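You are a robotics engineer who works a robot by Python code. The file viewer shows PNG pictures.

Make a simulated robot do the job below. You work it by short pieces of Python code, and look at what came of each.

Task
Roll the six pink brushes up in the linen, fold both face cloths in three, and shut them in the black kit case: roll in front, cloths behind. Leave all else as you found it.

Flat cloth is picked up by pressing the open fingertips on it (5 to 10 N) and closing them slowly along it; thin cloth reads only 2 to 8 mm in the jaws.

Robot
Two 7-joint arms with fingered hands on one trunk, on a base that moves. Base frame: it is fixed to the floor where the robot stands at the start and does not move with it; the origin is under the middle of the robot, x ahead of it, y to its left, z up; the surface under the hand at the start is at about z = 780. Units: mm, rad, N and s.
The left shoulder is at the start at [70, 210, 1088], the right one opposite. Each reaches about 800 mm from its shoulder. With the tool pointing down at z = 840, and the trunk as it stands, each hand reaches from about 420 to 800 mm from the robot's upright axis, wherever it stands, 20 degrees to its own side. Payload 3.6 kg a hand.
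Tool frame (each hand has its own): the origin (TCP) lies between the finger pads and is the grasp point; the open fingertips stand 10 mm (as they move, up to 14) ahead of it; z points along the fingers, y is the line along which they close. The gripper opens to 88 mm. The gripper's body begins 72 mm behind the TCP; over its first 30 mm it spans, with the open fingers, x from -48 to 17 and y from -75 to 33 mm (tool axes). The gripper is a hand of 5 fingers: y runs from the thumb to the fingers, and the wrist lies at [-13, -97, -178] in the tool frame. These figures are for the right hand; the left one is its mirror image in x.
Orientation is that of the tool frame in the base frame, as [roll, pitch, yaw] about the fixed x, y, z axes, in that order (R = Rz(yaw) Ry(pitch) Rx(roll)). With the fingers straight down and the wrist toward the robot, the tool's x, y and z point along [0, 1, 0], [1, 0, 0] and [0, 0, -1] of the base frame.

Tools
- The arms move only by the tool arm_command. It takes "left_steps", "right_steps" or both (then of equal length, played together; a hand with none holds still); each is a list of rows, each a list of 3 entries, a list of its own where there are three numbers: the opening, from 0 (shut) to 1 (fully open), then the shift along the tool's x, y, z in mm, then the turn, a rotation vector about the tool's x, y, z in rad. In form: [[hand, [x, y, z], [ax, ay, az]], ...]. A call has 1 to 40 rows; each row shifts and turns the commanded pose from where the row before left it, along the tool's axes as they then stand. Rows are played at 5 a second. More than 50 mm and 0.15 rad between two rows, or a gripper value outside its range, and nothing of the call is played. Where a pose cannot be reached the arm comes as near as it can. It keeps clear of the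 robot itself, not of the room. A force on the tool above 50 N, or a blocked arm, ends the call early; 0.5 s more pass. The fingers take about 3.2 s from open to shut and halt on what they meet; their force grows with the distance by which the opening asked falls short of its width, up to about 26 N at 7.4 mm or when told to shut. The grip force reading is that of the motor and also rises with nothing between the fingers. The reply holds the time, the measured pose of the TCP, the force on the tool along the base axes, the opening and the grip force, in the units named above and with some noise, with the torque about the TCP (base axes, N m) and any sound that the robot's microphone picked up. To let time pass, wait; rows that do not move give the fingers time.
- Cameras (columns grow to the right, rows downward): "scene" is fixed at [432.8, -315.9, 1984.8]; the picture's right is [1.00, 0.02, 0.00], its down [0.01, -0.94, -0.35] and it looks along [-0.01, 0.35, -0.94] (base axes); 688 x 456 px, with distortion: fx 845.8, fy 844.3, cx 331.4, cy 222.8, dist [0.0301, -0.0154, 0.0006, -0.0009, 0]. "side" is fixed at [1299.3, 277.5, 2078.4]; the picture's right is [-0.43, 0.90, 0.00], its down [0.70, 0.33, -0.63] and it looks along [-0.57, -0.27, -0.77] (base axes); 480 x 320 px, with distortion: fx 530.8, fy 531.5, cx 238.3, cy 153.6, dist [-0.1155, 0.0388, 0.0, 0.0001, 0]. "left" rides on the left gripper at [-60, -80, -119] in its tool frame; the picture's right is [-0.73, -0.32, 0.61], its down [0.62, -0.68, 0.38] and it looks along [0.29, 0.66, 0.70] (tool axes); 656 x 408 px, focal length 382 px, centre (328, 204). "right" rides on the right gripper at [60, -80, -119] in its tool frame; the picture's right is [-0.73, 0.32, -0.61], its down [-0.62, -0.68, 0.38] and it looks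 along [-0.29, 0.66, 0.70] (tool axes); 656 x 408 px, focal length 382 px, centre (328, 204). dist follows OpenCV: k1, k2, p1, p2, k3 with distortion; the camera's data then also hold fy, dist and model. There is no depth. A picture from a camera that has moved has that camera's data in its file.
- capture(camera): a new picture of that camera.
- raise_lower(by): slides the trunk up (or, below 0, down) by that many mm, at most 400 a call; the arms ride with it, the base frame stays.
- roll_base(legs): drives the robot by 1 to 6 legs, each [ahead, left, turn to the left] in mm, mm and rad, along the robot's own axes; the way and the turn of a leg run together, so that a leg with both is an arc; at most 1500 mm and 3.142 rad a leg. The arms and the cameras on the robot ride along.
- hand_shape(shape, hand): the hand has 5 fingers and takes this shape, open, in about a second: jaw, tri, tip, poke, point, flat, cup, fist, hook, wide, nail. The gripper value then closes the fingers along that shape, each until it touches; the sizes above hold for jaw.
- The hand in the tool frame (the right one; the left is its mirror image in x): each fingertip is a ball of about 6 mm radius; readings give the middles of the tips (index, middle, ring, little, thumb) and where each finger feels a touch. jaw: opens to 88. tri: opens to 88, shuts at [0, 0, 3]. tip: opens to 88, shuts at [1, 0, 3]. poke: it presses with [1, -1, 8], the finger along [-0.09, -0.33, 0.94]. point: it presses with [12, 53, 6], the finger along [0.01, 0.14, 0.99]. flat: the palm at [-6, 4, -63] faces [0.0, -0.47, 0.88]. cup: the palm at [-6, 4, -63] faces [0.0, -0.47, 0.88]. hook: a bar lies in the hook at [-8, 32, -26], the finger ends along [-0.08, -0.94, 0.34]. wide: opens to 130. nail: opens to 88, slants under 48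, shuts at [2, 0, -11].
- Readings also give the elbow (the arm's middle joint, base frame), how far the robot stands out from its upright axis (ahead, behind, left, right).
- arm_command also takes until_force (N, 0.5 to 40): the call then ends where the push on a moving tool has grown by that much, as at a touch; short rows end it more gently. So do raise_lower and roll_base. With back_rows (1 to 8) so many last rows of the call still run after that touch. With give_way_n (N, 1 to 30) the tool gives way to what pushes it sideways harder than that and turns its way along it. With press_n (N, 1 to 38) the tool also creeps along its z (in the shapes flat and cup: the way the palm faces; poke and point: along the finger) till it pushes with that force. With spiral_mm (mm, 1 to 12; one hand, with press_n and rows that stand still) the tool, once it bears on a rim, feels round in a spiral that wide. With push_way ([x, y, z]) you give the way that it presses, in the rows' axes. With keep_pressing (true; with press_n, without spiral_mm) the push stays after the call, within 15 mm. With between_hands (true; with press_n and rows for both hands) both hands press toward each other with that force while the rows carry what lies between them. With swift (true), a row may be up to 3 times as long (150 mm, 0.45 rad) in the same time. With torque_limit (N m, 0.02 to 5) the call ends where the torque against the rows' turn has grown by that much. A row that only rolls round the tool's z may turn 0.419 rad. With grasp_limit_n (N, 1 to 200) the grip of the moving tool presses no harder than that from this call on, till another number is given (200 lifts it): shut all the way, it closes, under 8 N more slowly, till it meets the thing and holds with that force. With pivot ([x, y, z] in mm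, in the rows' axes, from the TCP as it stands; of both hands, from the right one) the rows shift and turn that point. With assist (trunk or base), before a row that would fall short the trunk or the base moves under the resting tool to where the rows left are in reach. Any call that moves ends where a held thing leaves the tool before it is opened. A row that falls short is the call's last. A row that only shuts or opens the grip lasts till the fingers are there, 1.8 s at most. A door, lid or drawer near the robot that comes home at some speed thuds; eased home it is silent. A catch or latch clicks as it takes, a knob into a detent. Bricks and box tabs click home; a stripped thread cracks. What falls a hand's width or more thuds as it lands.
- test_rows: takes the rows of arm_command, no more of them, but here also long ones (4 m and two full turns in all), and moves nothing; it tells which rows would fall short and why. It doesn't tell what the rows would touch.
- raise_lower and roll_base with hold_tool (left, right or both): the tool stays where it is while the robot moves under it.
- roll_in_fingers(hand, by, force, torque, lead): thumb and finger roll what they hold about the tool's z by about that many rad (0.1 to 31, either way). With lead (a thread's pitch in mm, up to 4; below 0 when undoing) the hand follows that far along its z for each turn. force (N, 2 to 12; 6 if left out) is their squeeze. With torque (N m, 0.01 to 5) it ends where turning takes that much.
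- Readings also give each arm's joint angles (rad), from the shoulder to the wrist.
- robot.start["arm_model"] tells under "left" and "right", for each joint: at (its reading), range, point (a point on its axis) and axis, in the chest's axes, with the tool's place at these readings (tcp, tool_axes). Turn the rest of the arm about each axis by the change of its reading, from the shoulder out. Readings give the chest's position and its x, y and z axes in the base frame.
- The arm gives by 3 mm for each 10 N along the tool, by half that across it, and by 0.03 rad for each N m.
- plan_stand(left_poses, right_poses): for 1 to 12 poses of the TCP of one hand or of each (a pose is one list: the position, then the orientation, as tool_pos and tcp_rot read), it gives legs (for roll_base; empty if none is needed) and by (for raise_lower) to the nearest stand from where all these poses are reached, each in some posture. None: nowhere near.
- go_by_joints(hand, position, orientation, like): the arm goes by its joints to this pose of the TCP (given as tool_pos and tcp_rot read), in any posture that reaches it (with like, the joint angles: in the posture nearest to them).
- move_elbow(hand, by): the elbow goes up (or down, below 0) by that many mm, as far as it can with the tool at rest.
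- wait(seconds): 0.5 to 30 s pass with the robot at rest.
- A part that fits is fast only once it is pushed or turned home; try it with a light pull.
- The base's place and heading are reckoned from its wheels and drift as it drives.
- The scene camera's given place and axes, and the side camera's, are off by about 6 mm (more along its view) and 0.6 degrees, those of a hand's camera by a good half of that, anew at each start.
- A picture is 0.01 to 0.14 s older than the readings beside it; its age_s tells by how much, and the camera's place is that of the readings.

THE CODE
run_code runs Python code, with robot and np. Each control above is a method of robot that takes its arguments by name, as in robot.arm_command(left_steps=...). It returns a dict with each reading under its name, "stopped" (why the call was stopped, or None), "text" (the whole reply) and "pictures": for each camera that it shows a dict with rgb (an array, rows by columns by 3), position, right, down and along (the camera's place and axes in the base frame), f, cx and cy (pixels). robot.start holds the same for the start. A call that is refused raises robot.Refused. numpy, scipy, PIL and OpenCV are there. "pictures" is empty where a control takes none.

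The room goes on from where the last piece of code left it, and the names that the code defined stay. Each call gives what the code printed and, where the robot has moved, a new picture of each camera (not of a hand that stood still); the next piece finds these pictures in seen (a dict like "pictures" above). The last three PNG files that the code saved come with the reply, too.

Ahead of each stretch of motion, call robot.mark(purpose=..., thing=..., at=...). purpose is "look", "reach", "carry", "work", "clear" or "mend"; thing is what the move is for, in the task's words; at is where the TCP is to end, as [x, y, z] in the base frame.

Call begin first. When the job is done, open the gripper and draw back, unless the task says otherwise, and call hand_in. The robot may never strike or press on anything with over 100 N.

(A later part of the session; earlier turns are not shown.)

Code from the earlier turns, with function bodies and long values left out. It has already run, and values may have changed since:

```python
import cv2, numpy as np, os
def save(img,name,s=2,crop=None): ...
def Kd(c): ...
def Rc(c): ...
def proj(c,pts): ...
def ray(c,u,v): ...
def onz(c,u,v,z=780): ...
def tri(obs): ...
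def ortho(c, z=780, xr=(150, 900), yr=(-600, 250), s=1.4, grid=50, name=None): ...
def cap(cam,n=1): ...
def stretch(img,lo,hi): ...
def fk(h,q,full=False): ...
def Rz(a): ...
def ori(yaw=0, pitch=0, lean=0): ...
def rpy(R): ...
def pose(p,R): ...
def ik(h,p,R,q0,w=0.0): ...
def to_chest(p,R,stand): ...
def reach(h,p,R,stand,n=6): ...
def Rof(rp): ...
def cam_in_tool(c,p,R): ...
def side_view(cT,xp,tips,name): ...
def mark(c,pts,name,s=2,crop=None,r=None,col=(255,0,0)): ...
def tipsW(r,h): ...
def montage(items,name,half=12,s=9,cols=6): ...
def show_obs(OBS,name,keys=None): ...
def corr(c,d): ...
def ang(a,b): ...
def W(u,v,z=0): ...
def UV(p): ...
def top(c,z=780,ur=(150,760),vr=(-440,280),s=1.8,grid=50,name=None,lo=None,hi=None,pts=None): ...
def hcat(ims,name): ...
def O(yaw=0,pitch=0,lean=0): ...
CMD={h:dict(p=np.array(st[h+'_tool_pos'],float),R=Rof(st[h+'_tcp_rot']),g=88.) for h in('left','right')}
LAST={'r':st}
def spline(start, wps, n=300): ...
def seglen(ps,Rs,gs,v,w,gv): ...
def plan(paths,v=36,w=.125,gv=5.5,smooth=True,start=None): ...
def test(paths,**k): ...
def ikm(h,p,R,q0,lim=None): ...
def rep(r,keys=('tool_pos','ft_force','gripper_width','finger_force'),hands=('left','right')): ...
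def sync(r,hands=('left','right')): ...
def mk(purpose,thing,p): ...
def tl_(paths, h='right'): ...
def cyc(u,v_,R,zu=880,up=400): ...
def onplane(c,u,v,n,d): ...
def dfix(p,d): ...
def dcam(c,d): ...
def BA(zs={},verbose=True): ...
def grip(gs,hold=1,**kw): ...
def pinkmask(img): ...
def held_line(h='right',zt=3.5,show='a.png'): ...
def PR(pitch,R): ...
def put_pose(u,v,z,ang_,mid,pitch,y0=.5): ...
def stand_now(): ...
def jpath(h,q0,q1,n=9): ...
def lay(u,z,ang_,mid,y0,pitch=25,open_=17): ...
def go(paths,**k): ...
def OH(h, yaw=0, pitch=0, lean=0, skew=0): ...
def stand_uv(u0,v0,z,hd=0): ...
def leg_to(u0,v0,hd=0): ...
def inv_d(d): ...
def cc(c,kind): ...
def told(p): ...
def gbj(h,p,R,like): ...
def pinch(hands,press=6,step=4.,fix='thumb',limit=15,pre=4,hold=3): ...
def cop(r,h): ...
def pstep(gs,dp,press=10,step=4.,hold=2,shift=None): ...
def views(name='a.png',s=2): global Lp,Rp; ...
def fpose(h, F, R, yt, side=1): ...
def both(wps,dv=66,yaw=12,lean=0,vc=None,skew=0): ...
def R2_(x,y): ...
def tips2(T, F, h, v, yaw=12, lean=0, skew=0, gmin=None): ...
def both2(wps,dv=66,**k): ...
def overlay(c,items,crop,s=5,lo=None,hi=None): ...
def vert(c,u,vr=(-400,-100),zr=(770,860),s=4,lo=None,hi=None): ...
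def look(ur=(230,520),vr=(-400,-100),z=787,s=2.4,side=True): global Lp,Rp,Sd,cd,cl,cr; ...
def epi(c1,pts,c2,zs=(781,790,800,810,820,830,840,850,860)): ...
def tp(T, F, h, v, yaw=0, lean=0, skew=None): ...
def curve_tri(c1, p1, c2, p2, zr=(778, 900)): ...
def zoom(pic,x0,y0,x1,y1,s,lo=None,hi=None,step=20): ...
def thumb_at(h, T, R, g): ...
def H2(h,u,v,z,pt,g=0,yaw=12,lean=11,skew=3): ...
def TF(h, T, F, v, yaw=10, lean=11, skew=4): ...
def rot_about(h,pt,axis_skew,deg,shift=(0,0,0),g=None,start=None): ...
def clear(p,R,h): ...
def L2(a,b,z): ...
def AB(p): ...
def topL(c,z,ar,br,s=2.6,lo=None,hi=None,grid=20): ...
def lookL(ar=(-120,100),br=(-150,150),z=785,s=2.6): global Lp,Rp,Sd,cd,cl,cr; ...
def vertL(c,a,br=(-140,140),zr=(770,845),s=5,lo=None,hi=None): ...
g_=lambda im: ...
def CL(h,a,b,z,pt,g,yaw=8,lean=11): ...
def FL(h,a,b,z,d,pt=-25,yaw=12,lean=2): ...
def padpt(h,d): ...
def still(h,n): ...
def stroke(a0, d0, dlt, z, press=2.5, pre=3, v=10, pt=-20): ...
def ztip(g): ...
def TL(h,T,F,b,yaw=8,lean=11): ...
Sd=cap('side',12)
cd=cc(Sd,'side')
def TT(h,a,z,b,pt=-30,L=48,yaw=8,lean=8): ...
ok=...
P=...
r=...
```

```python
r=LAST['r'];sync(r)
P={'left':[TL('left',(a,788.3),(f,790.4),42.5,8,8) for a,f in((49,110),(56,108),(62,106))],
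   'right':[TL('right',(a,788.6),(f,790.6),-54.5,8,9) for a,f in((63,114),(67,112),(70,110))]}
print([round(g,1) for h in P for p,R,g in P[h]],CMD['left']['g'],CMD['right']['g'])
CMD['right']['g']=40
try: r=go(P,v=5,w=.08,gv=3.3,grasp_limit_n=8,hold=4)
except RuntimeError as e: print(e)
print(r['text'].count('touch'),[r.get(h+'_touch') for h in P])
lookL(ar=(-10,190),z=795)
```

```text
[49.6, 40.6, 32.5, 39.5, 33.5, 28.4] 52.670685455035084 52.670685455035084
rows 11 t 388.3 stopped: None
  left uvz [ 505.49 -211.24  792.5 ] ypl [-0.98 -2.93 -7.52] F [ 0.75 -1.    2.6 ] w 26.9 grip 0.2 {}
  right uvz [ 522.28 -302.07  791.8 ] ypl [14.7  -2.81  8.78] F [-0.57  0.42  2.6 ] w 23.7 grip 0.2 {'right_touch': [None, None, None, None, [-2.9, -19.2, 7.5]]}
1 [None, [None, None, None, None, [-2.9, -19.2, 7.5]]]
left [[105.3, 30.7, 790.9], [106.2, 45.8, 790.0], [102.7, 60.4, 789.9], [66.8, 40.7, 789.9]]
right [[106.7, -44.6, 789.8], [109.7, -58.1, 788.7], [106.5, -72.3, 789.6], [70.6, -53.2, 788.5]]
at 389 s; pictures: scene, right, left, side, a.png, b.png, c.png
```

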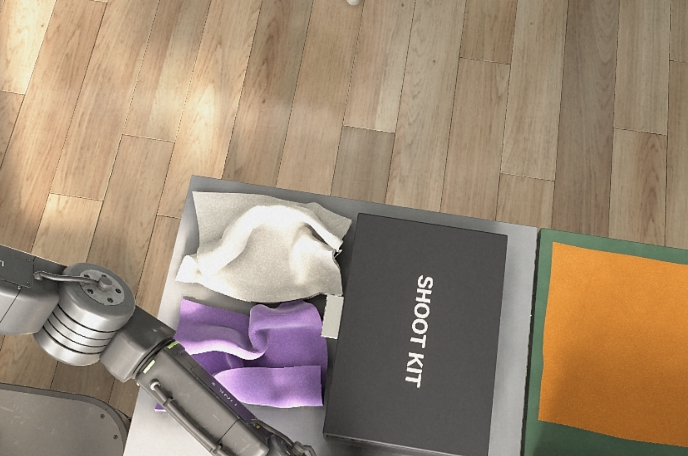

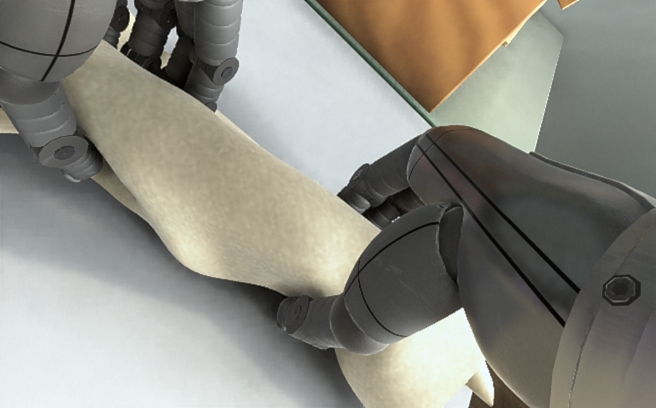

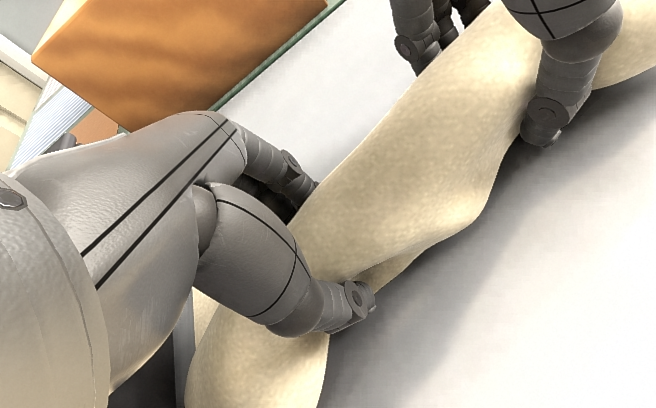

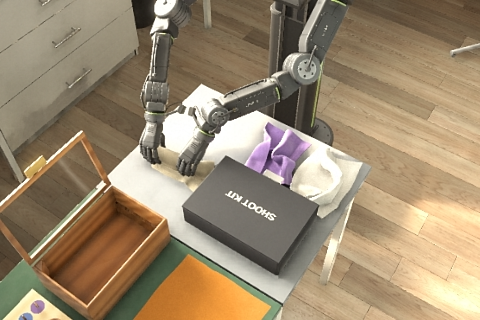

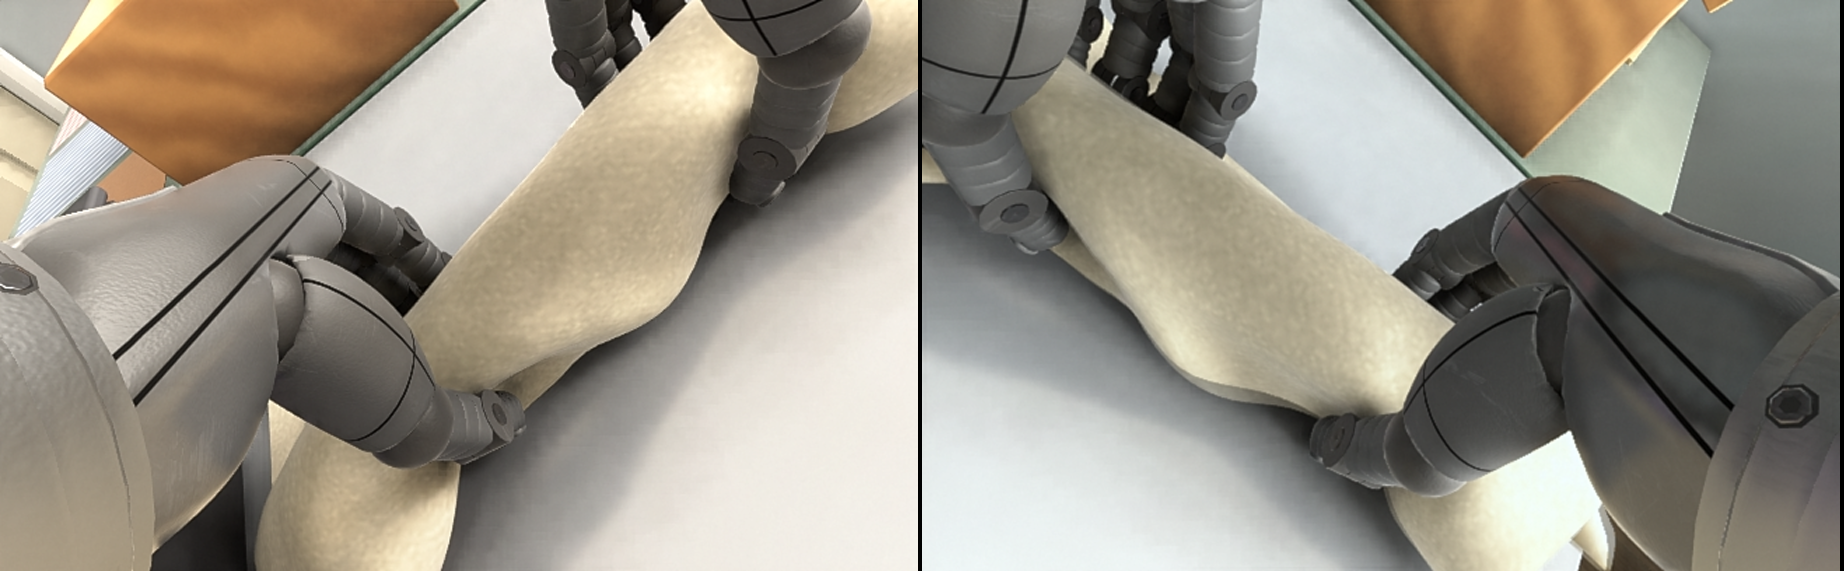

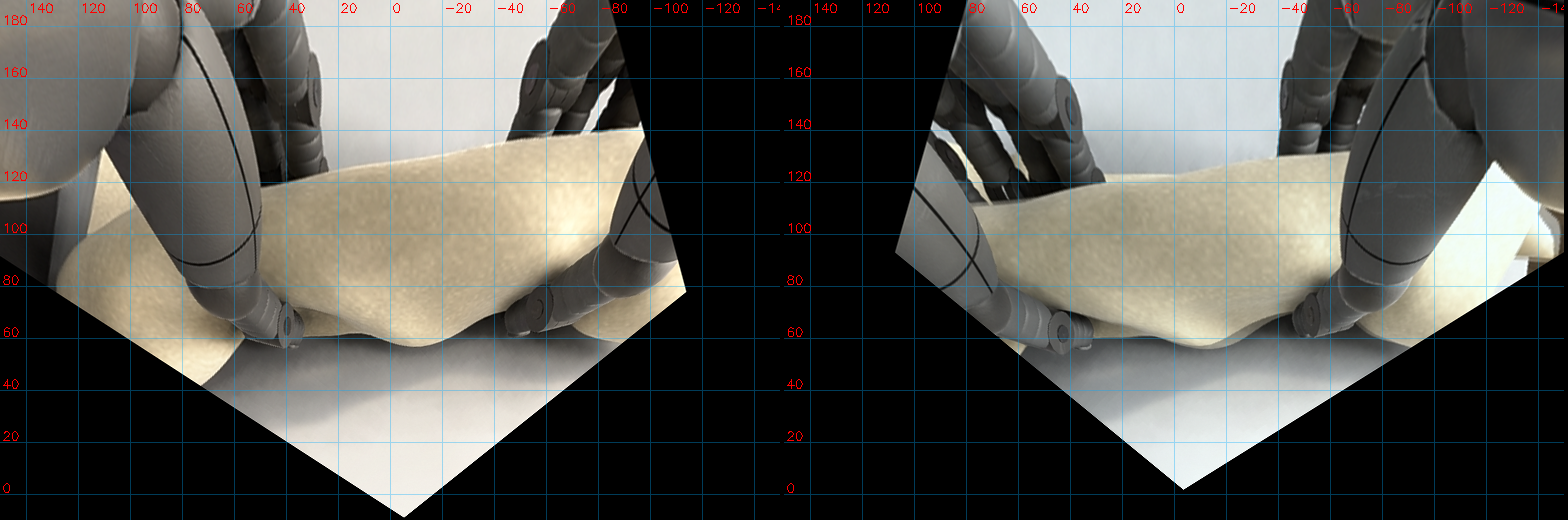

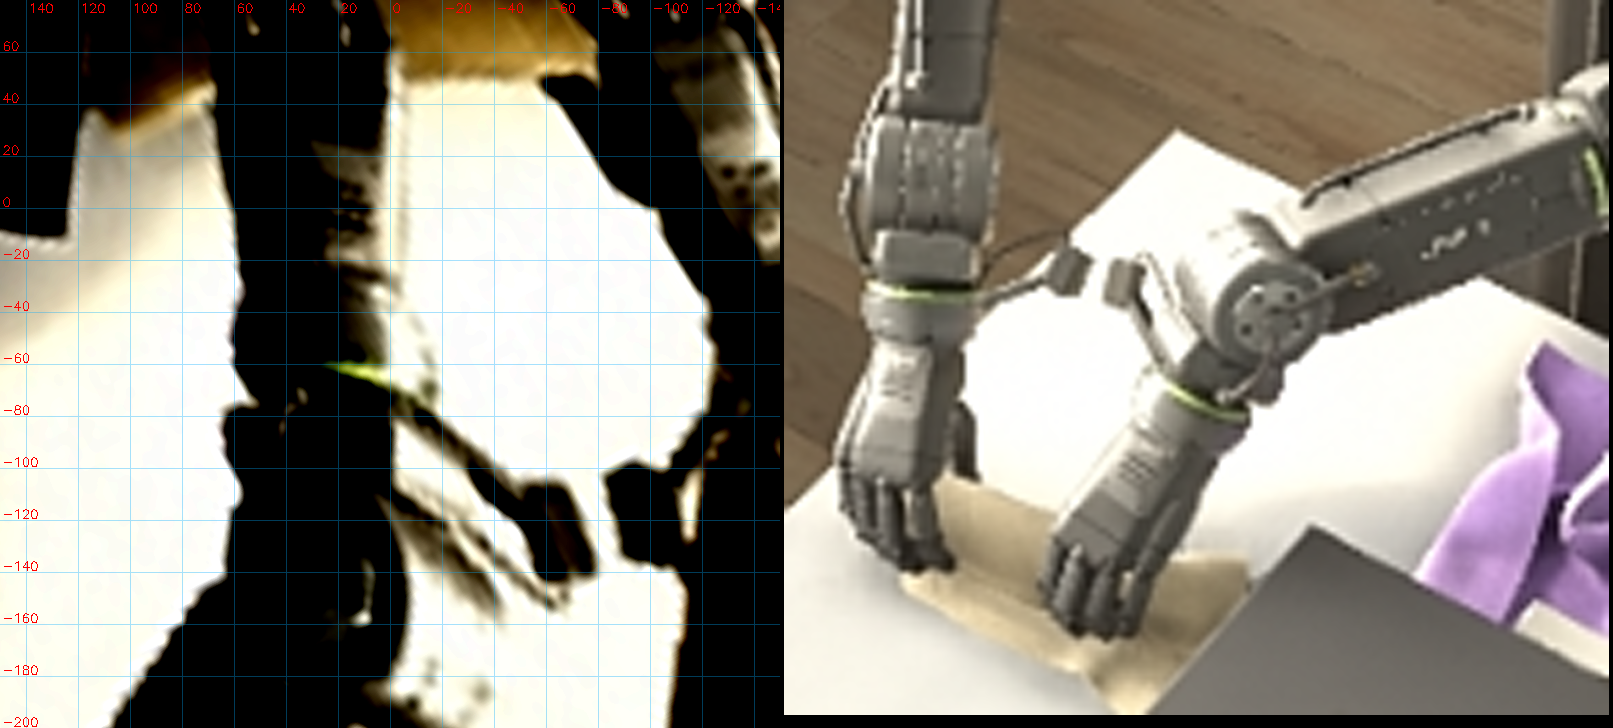

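```python
r=LAST['r'];sync(r)
CMD['left']['g']=28;CMD['right']['g']=25
P={h:[(CMD[h]['p']+[0,0,.8],CMD[h]['R'],12),(CMD[h]['p']+[0,0,1.2],CMD[h]['R'],0)] for h in('left','right')}
try: r=go(P,v=5,w=.08,gv=3.5,grasp_limit_n=6,hold=4)
except RuntimeError as e: print(e)
r=LAST['r'];print(r['left_fingertips'],r['right_fingertips'],[r.get(h+'_touch') for h in P]);sync(r)
w0={h:r[h+'_gripper_width'] for h in P};print(w0)
lookL(ar=(-10,190),z=800)
```

```text
rows 12 t 392.1 stopped: None
  left uvz [ 505.88 -211.18  793.5 ] ypl [-1.1  -2.99 -7.4 ] F [ 1.57 -1.08  2.4 ] w 20.7 grip 5.7 {'left_touch': [None, None, None, None, [-0.8, -5.5, 4.1]]}
  right uvz [ 522.43 -302.45  792.4 ] ypl [14.8  -2.92  8.72] F [-1.5  -0.82  1.5 ] w 16.1 grip 6.0 {}
[[-4.7, 16.8, 2.5], [8.2, 15.2, 1.9], [23.2, 11.6, 0.2], [36.1, 14.1, -9.4], [-0.2, -10.3, 0.7]] [[5.8, 12.5, 2.7], [-8.7, 12.7, 3.2], [-23.3, 11.4, 0.9], [-36.4, 11.6, -10.0], [0.0, -15.2, 1.8]] [[None, None, None, None, [-0.8, -5.5, 4.1]], None]
{'left': 20.7, 'right': 16.1}
left [[100.3, 32.6, 792.5], [100.6, 45.6, 791.4], [99.2, 61.0, 790.9], [74.1, 41.1, 792.3]]
right [[101.2, -44.9, 791.3], [103.5, -59.0, 788.6], [104.2, -73.8, 788.6], [74.6, -54.5, 789.8]]
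at 393 s; pictures: scene, right, left, side, a.png, b.png, c.png
```

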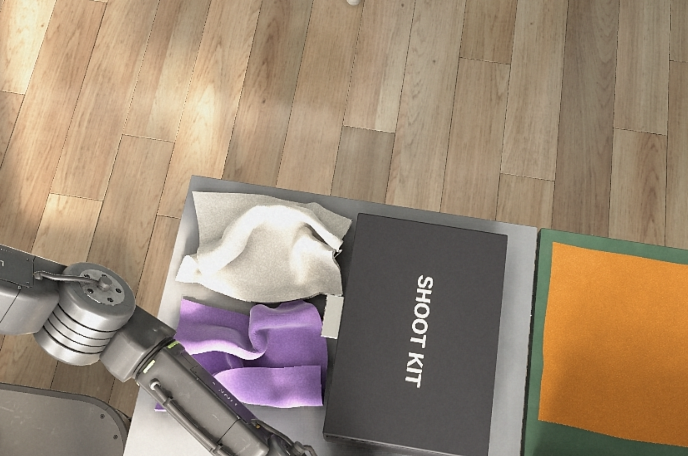

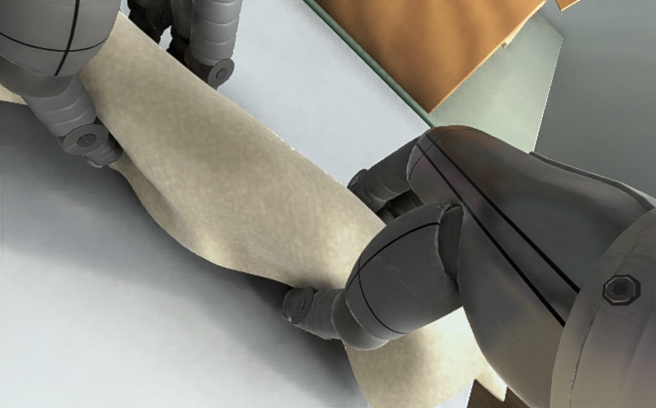

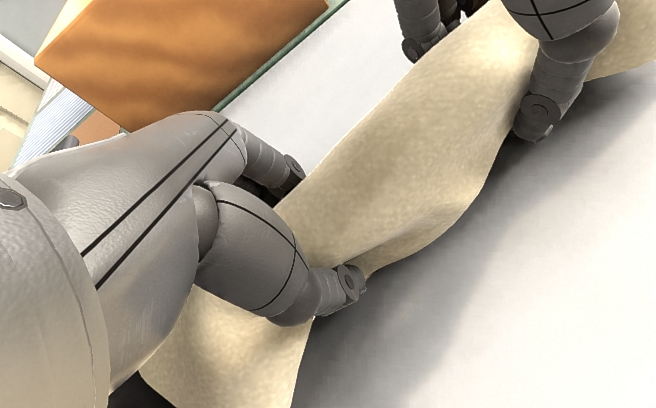

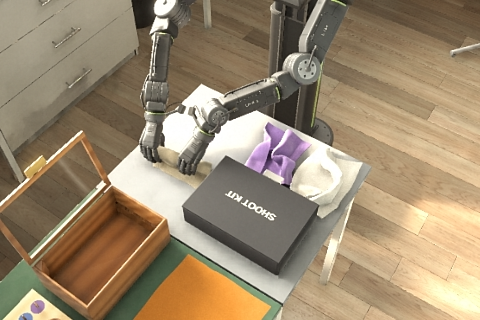

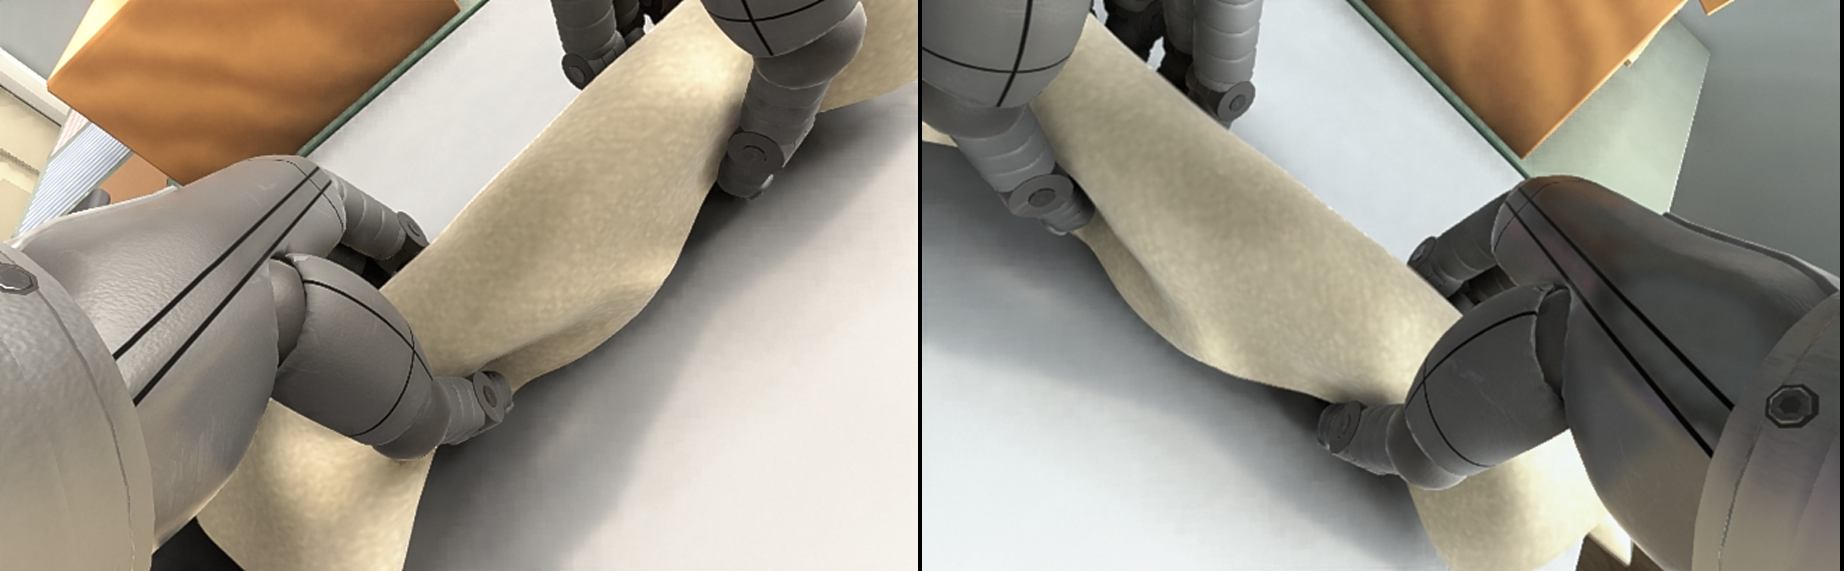

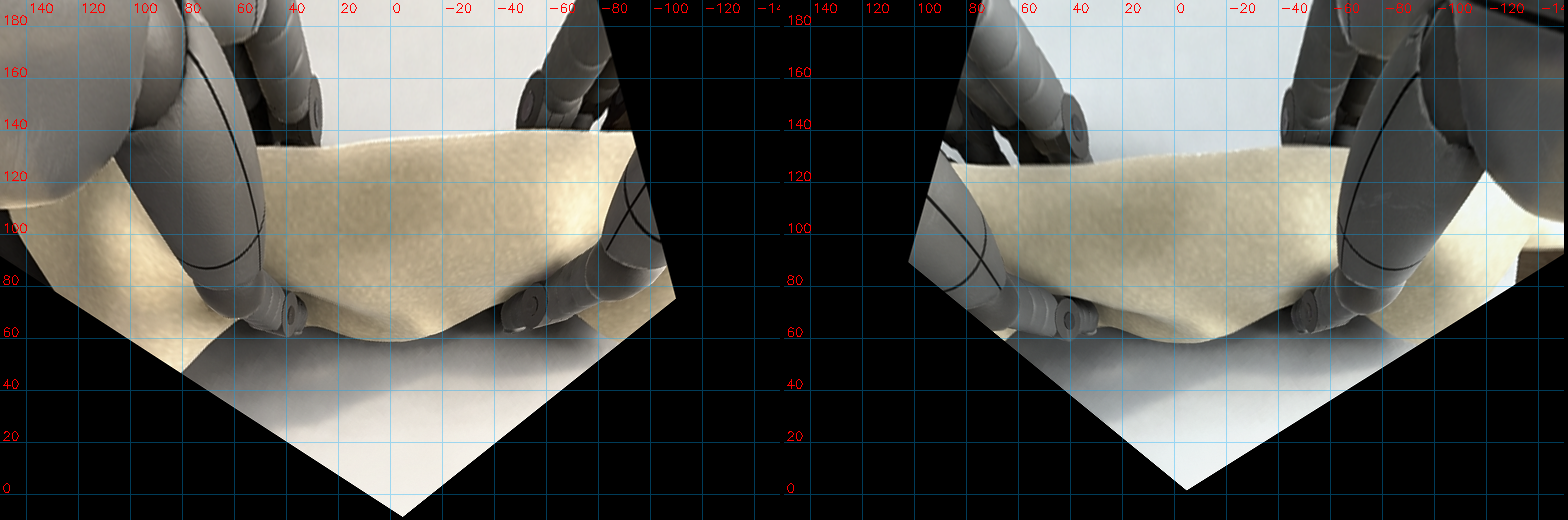

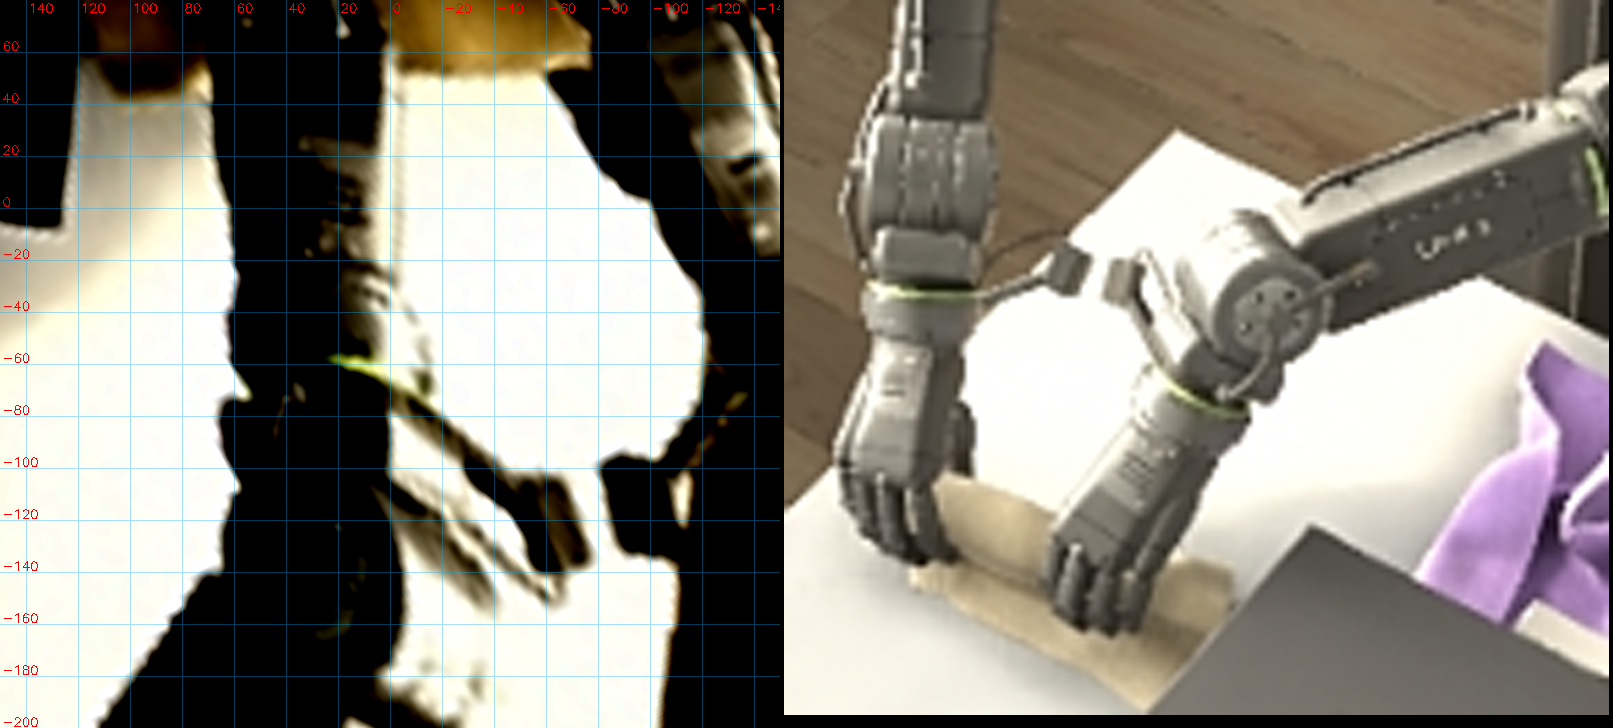

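```python
def H3(h,u,v,z,pt,g=0,yaw=8,lean=8,skew=0): return (W(u,v,z),OH(h,yaw,pt,lean,skew),g)
P={'left':[H3('left',506,-211,810,-2,0,8,7.5,6),H3('left',508,-210.5,833,1,0,8,7.5,3)],
   'right':[H3('right',520,-302.3,809,-2,0,8,8.7,6),H3('right',515,-302.5,832,1,0,8,8.7,3)]}
mk('work','linen',W(548,-302,794))
try: r=go(P,v=6,w=.08,hold=2)
except RuntimeError as e: print(e)
r=LAST['r'];print(r['left_fingertips'],r['right_fingertips'])
lookL(ar=(-10,190),z=830)
hcat([vertL(cd,100,br=(-150,150),zr=(770,880),s=4,lo=100,hi=255)],'b.png')
```

```text
rows 9 t 395.3 stopped: None
  left uvz [ 508.17 -210.95  831.8 ] ypl [-4.79  1.11 -7.79] F [ 0.14  0.42 -0.9 ] w 15.4 grip 6.4 {}
  right uvz [ 515.39 -302.67  832.  ] ypl [11.21  1.    8.6 ] F [-1.23 -1.29 -1.6 ] w 15.2 grip 5.1 {}
[[-5.6, 15.8, 3.0], [8.5, 12.8, 3.0], [23.1, 9.0, 1.3], [36.2, 11.7, -9.7], [0.7, -10.5, 1.7]] [[5.5, 13.3, 3.2], [-8.7, 12.7, 3.2], [-22.8, 11.3, 1.0], [-36.9, 11.0, -10.3], [-0.2, -14.6, 3.0]]
left [[100.8, 30.8, 829.3], [100.7, 45.1, 827.4], [100.0, 60.3, 827.2], [76.4, 42.5, 830.2]]
right [[95.4, -45.2, 829.4], [95.8, -59.2, 827.3], [95.4, -73.6, 827.4], [68.0, -52.9, 829.3]]
at 395 s; pictures: scene, right, left, side, a.png, c.png, b.png
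```

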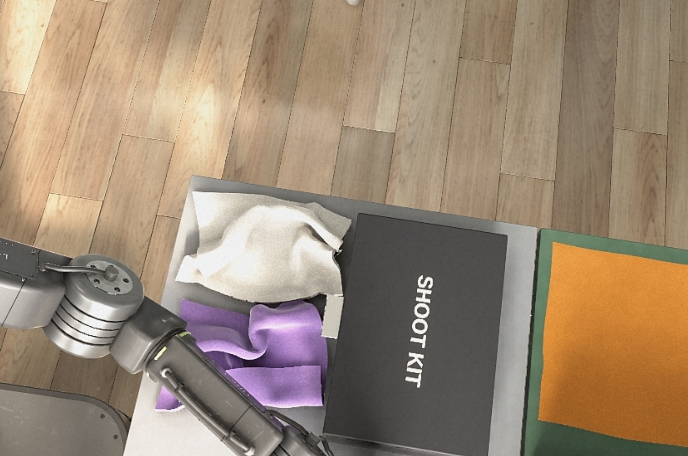

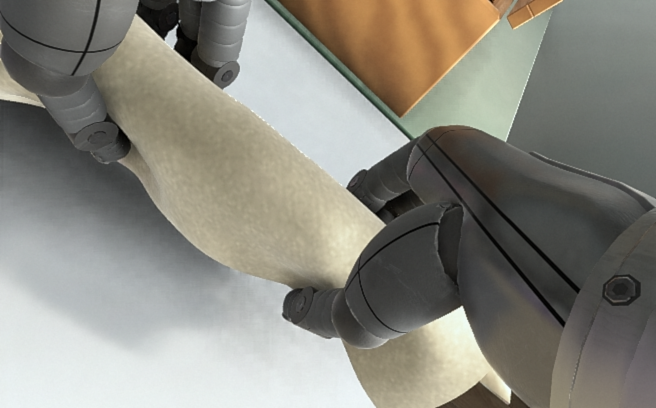

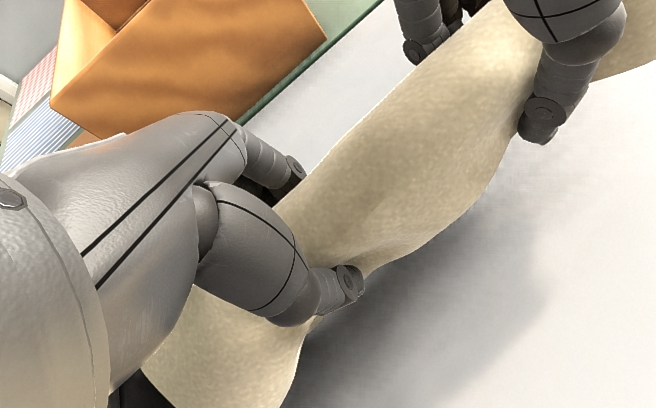

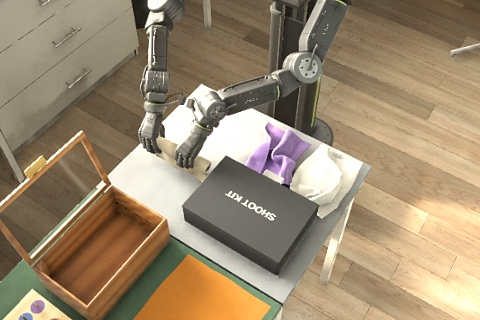

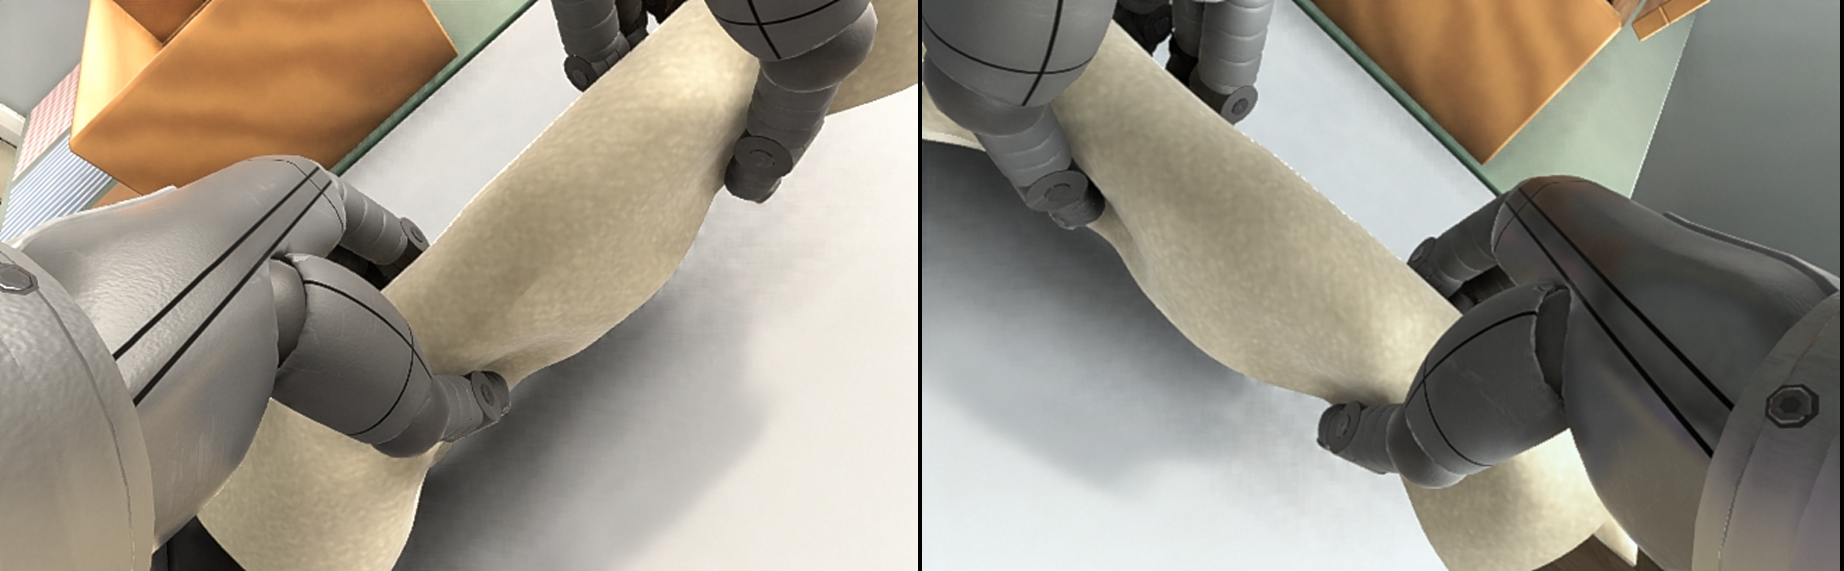

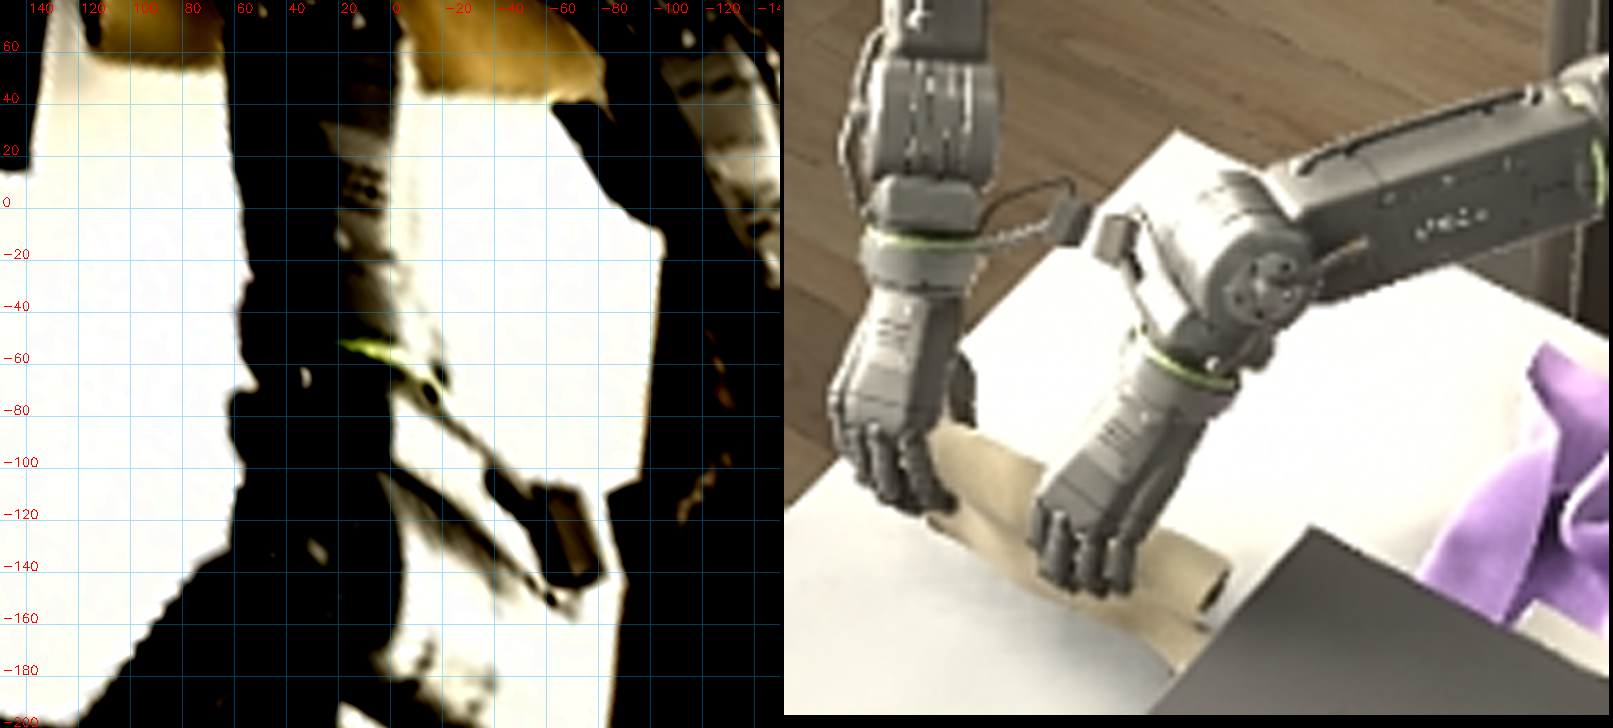

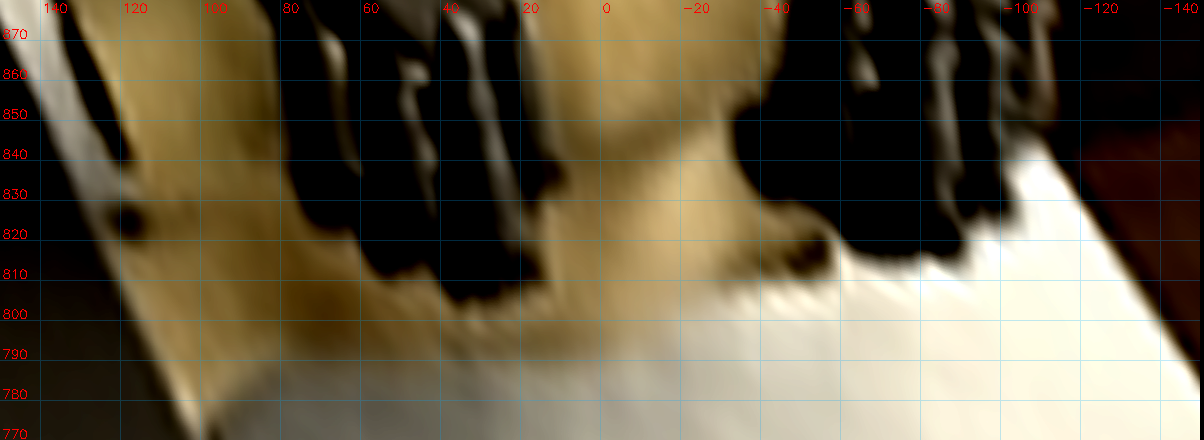

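```python
sync(LAST['r'])
wl=[(521,824,2,2),(534,812,1,1),(546,801,-1,0),(553,796,-2,0)]
wr=[(525,824,2,2),(536,812,1,1),(546,801,-1,0),(553,795.5,-2,0)]
P={'left':[H3('left',u,-210.7,z,p,0,8,7.5,s) for u,z,p,s in wl],'right':[H3('right',u,-302.7,z,p,0,8,8.7,s) for u,z,p,s in wr]}
ok=True
try: r=go(P,v=7,w=.08,hold=1)
except RuntimeError as e: print(e);ok=False
if ok:
    LF=dict(o=np.array([553.,-257.]),sk=0.)
    lookL(ar=(-100,100),z=800)
    hcat([vertL(cd,12,br=(-150,150),zr=(750,860),s=4,lo=100,hi=255)],'b.png')
```

```text
NOT RUN: left hand would fall short: row 8, 9 (row 8: the arm is stretched; short by 7.0 mm and 0.017 rad; the last pose is in reach with the trunk moved by -50.0 mm; with assist the robot looks for a place from which the rows are in reach)
right hand would fall short: row 9 (row 9: the arm is stretched; short by 4.0 mm and 0.0 rad; the last pose is in reach with the trunk moved by -50.0 mm; with assist the robot looks for a place from which the rows are in reach)
short
at 395 s; pictures: scene, side
```

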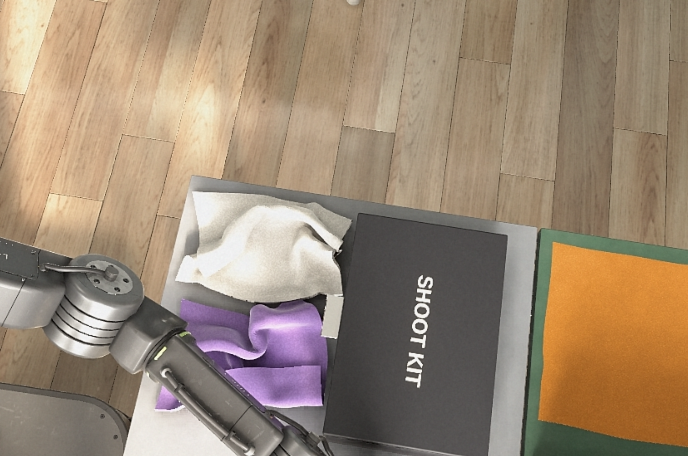

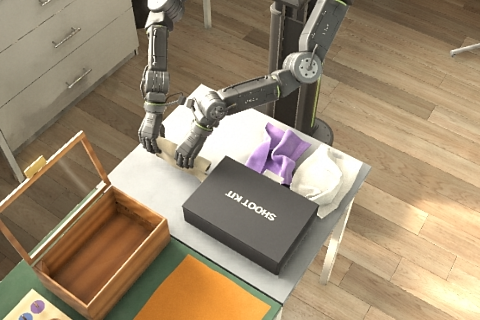

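```python
wl=[(519,823,1,2),(529,812,0,1),(538,802,-2,0),(543,796,-4,0)]
wr=[(524,823,1,2),(532,812,0,1),(539,802,-2,0),(544,795.5,-4,0)]
P={'left':[H3('left',u,-210.7,z,p,0,8,7.5,s) for u,z,p,s in wl],'right':[H3('right',u,-302.7,z,p,0,8,8.7,s) for u,z,p,s in wr]}
ok=True
try: r=go(P,v=7,w=.08,hold=1)
except RuntimeError as e: print(e);ok=False
if ok:
    LF=dict(o=np.array([543.,-257.]),sk=0.)
    lookL(ar=(-100,100),z=800)
    hcat([vertL(cd,12,br=(-150,150),zr=(750,860),s=4,lo=100,hi=255)],'b.png')
```

```text
rows 9 t 397.6 stopped: None
  left uvz [ 543.25 -210.28  796.3 ] ypl [-8.08 -3.79 -6.89] F [0.58 0.19 1.6 ] w 14.5 grip 6.2 {}
  right uvz [ 544.11 -302.12  795.8 ] ypl [ 7.81 -4.01  7.98] F [-2.29 -1.65  1.9 ] w 12.7 grip 5.7 {}
left [[13.9, 39.3, 794.3], [14.0, 53.1, 793.4], [12.6, 68.0, 792.8], [-9.9, 48.7, 793.8]]
right [[12.3, -38.2, 793.5], [14.1, -51.9, 792.1], [15.6, -65.8, 792.4], [-12.8, -47.0, 792.2]]
at 398 s; pictures: scene, right, left, side, a.png, c.png, b.png
```

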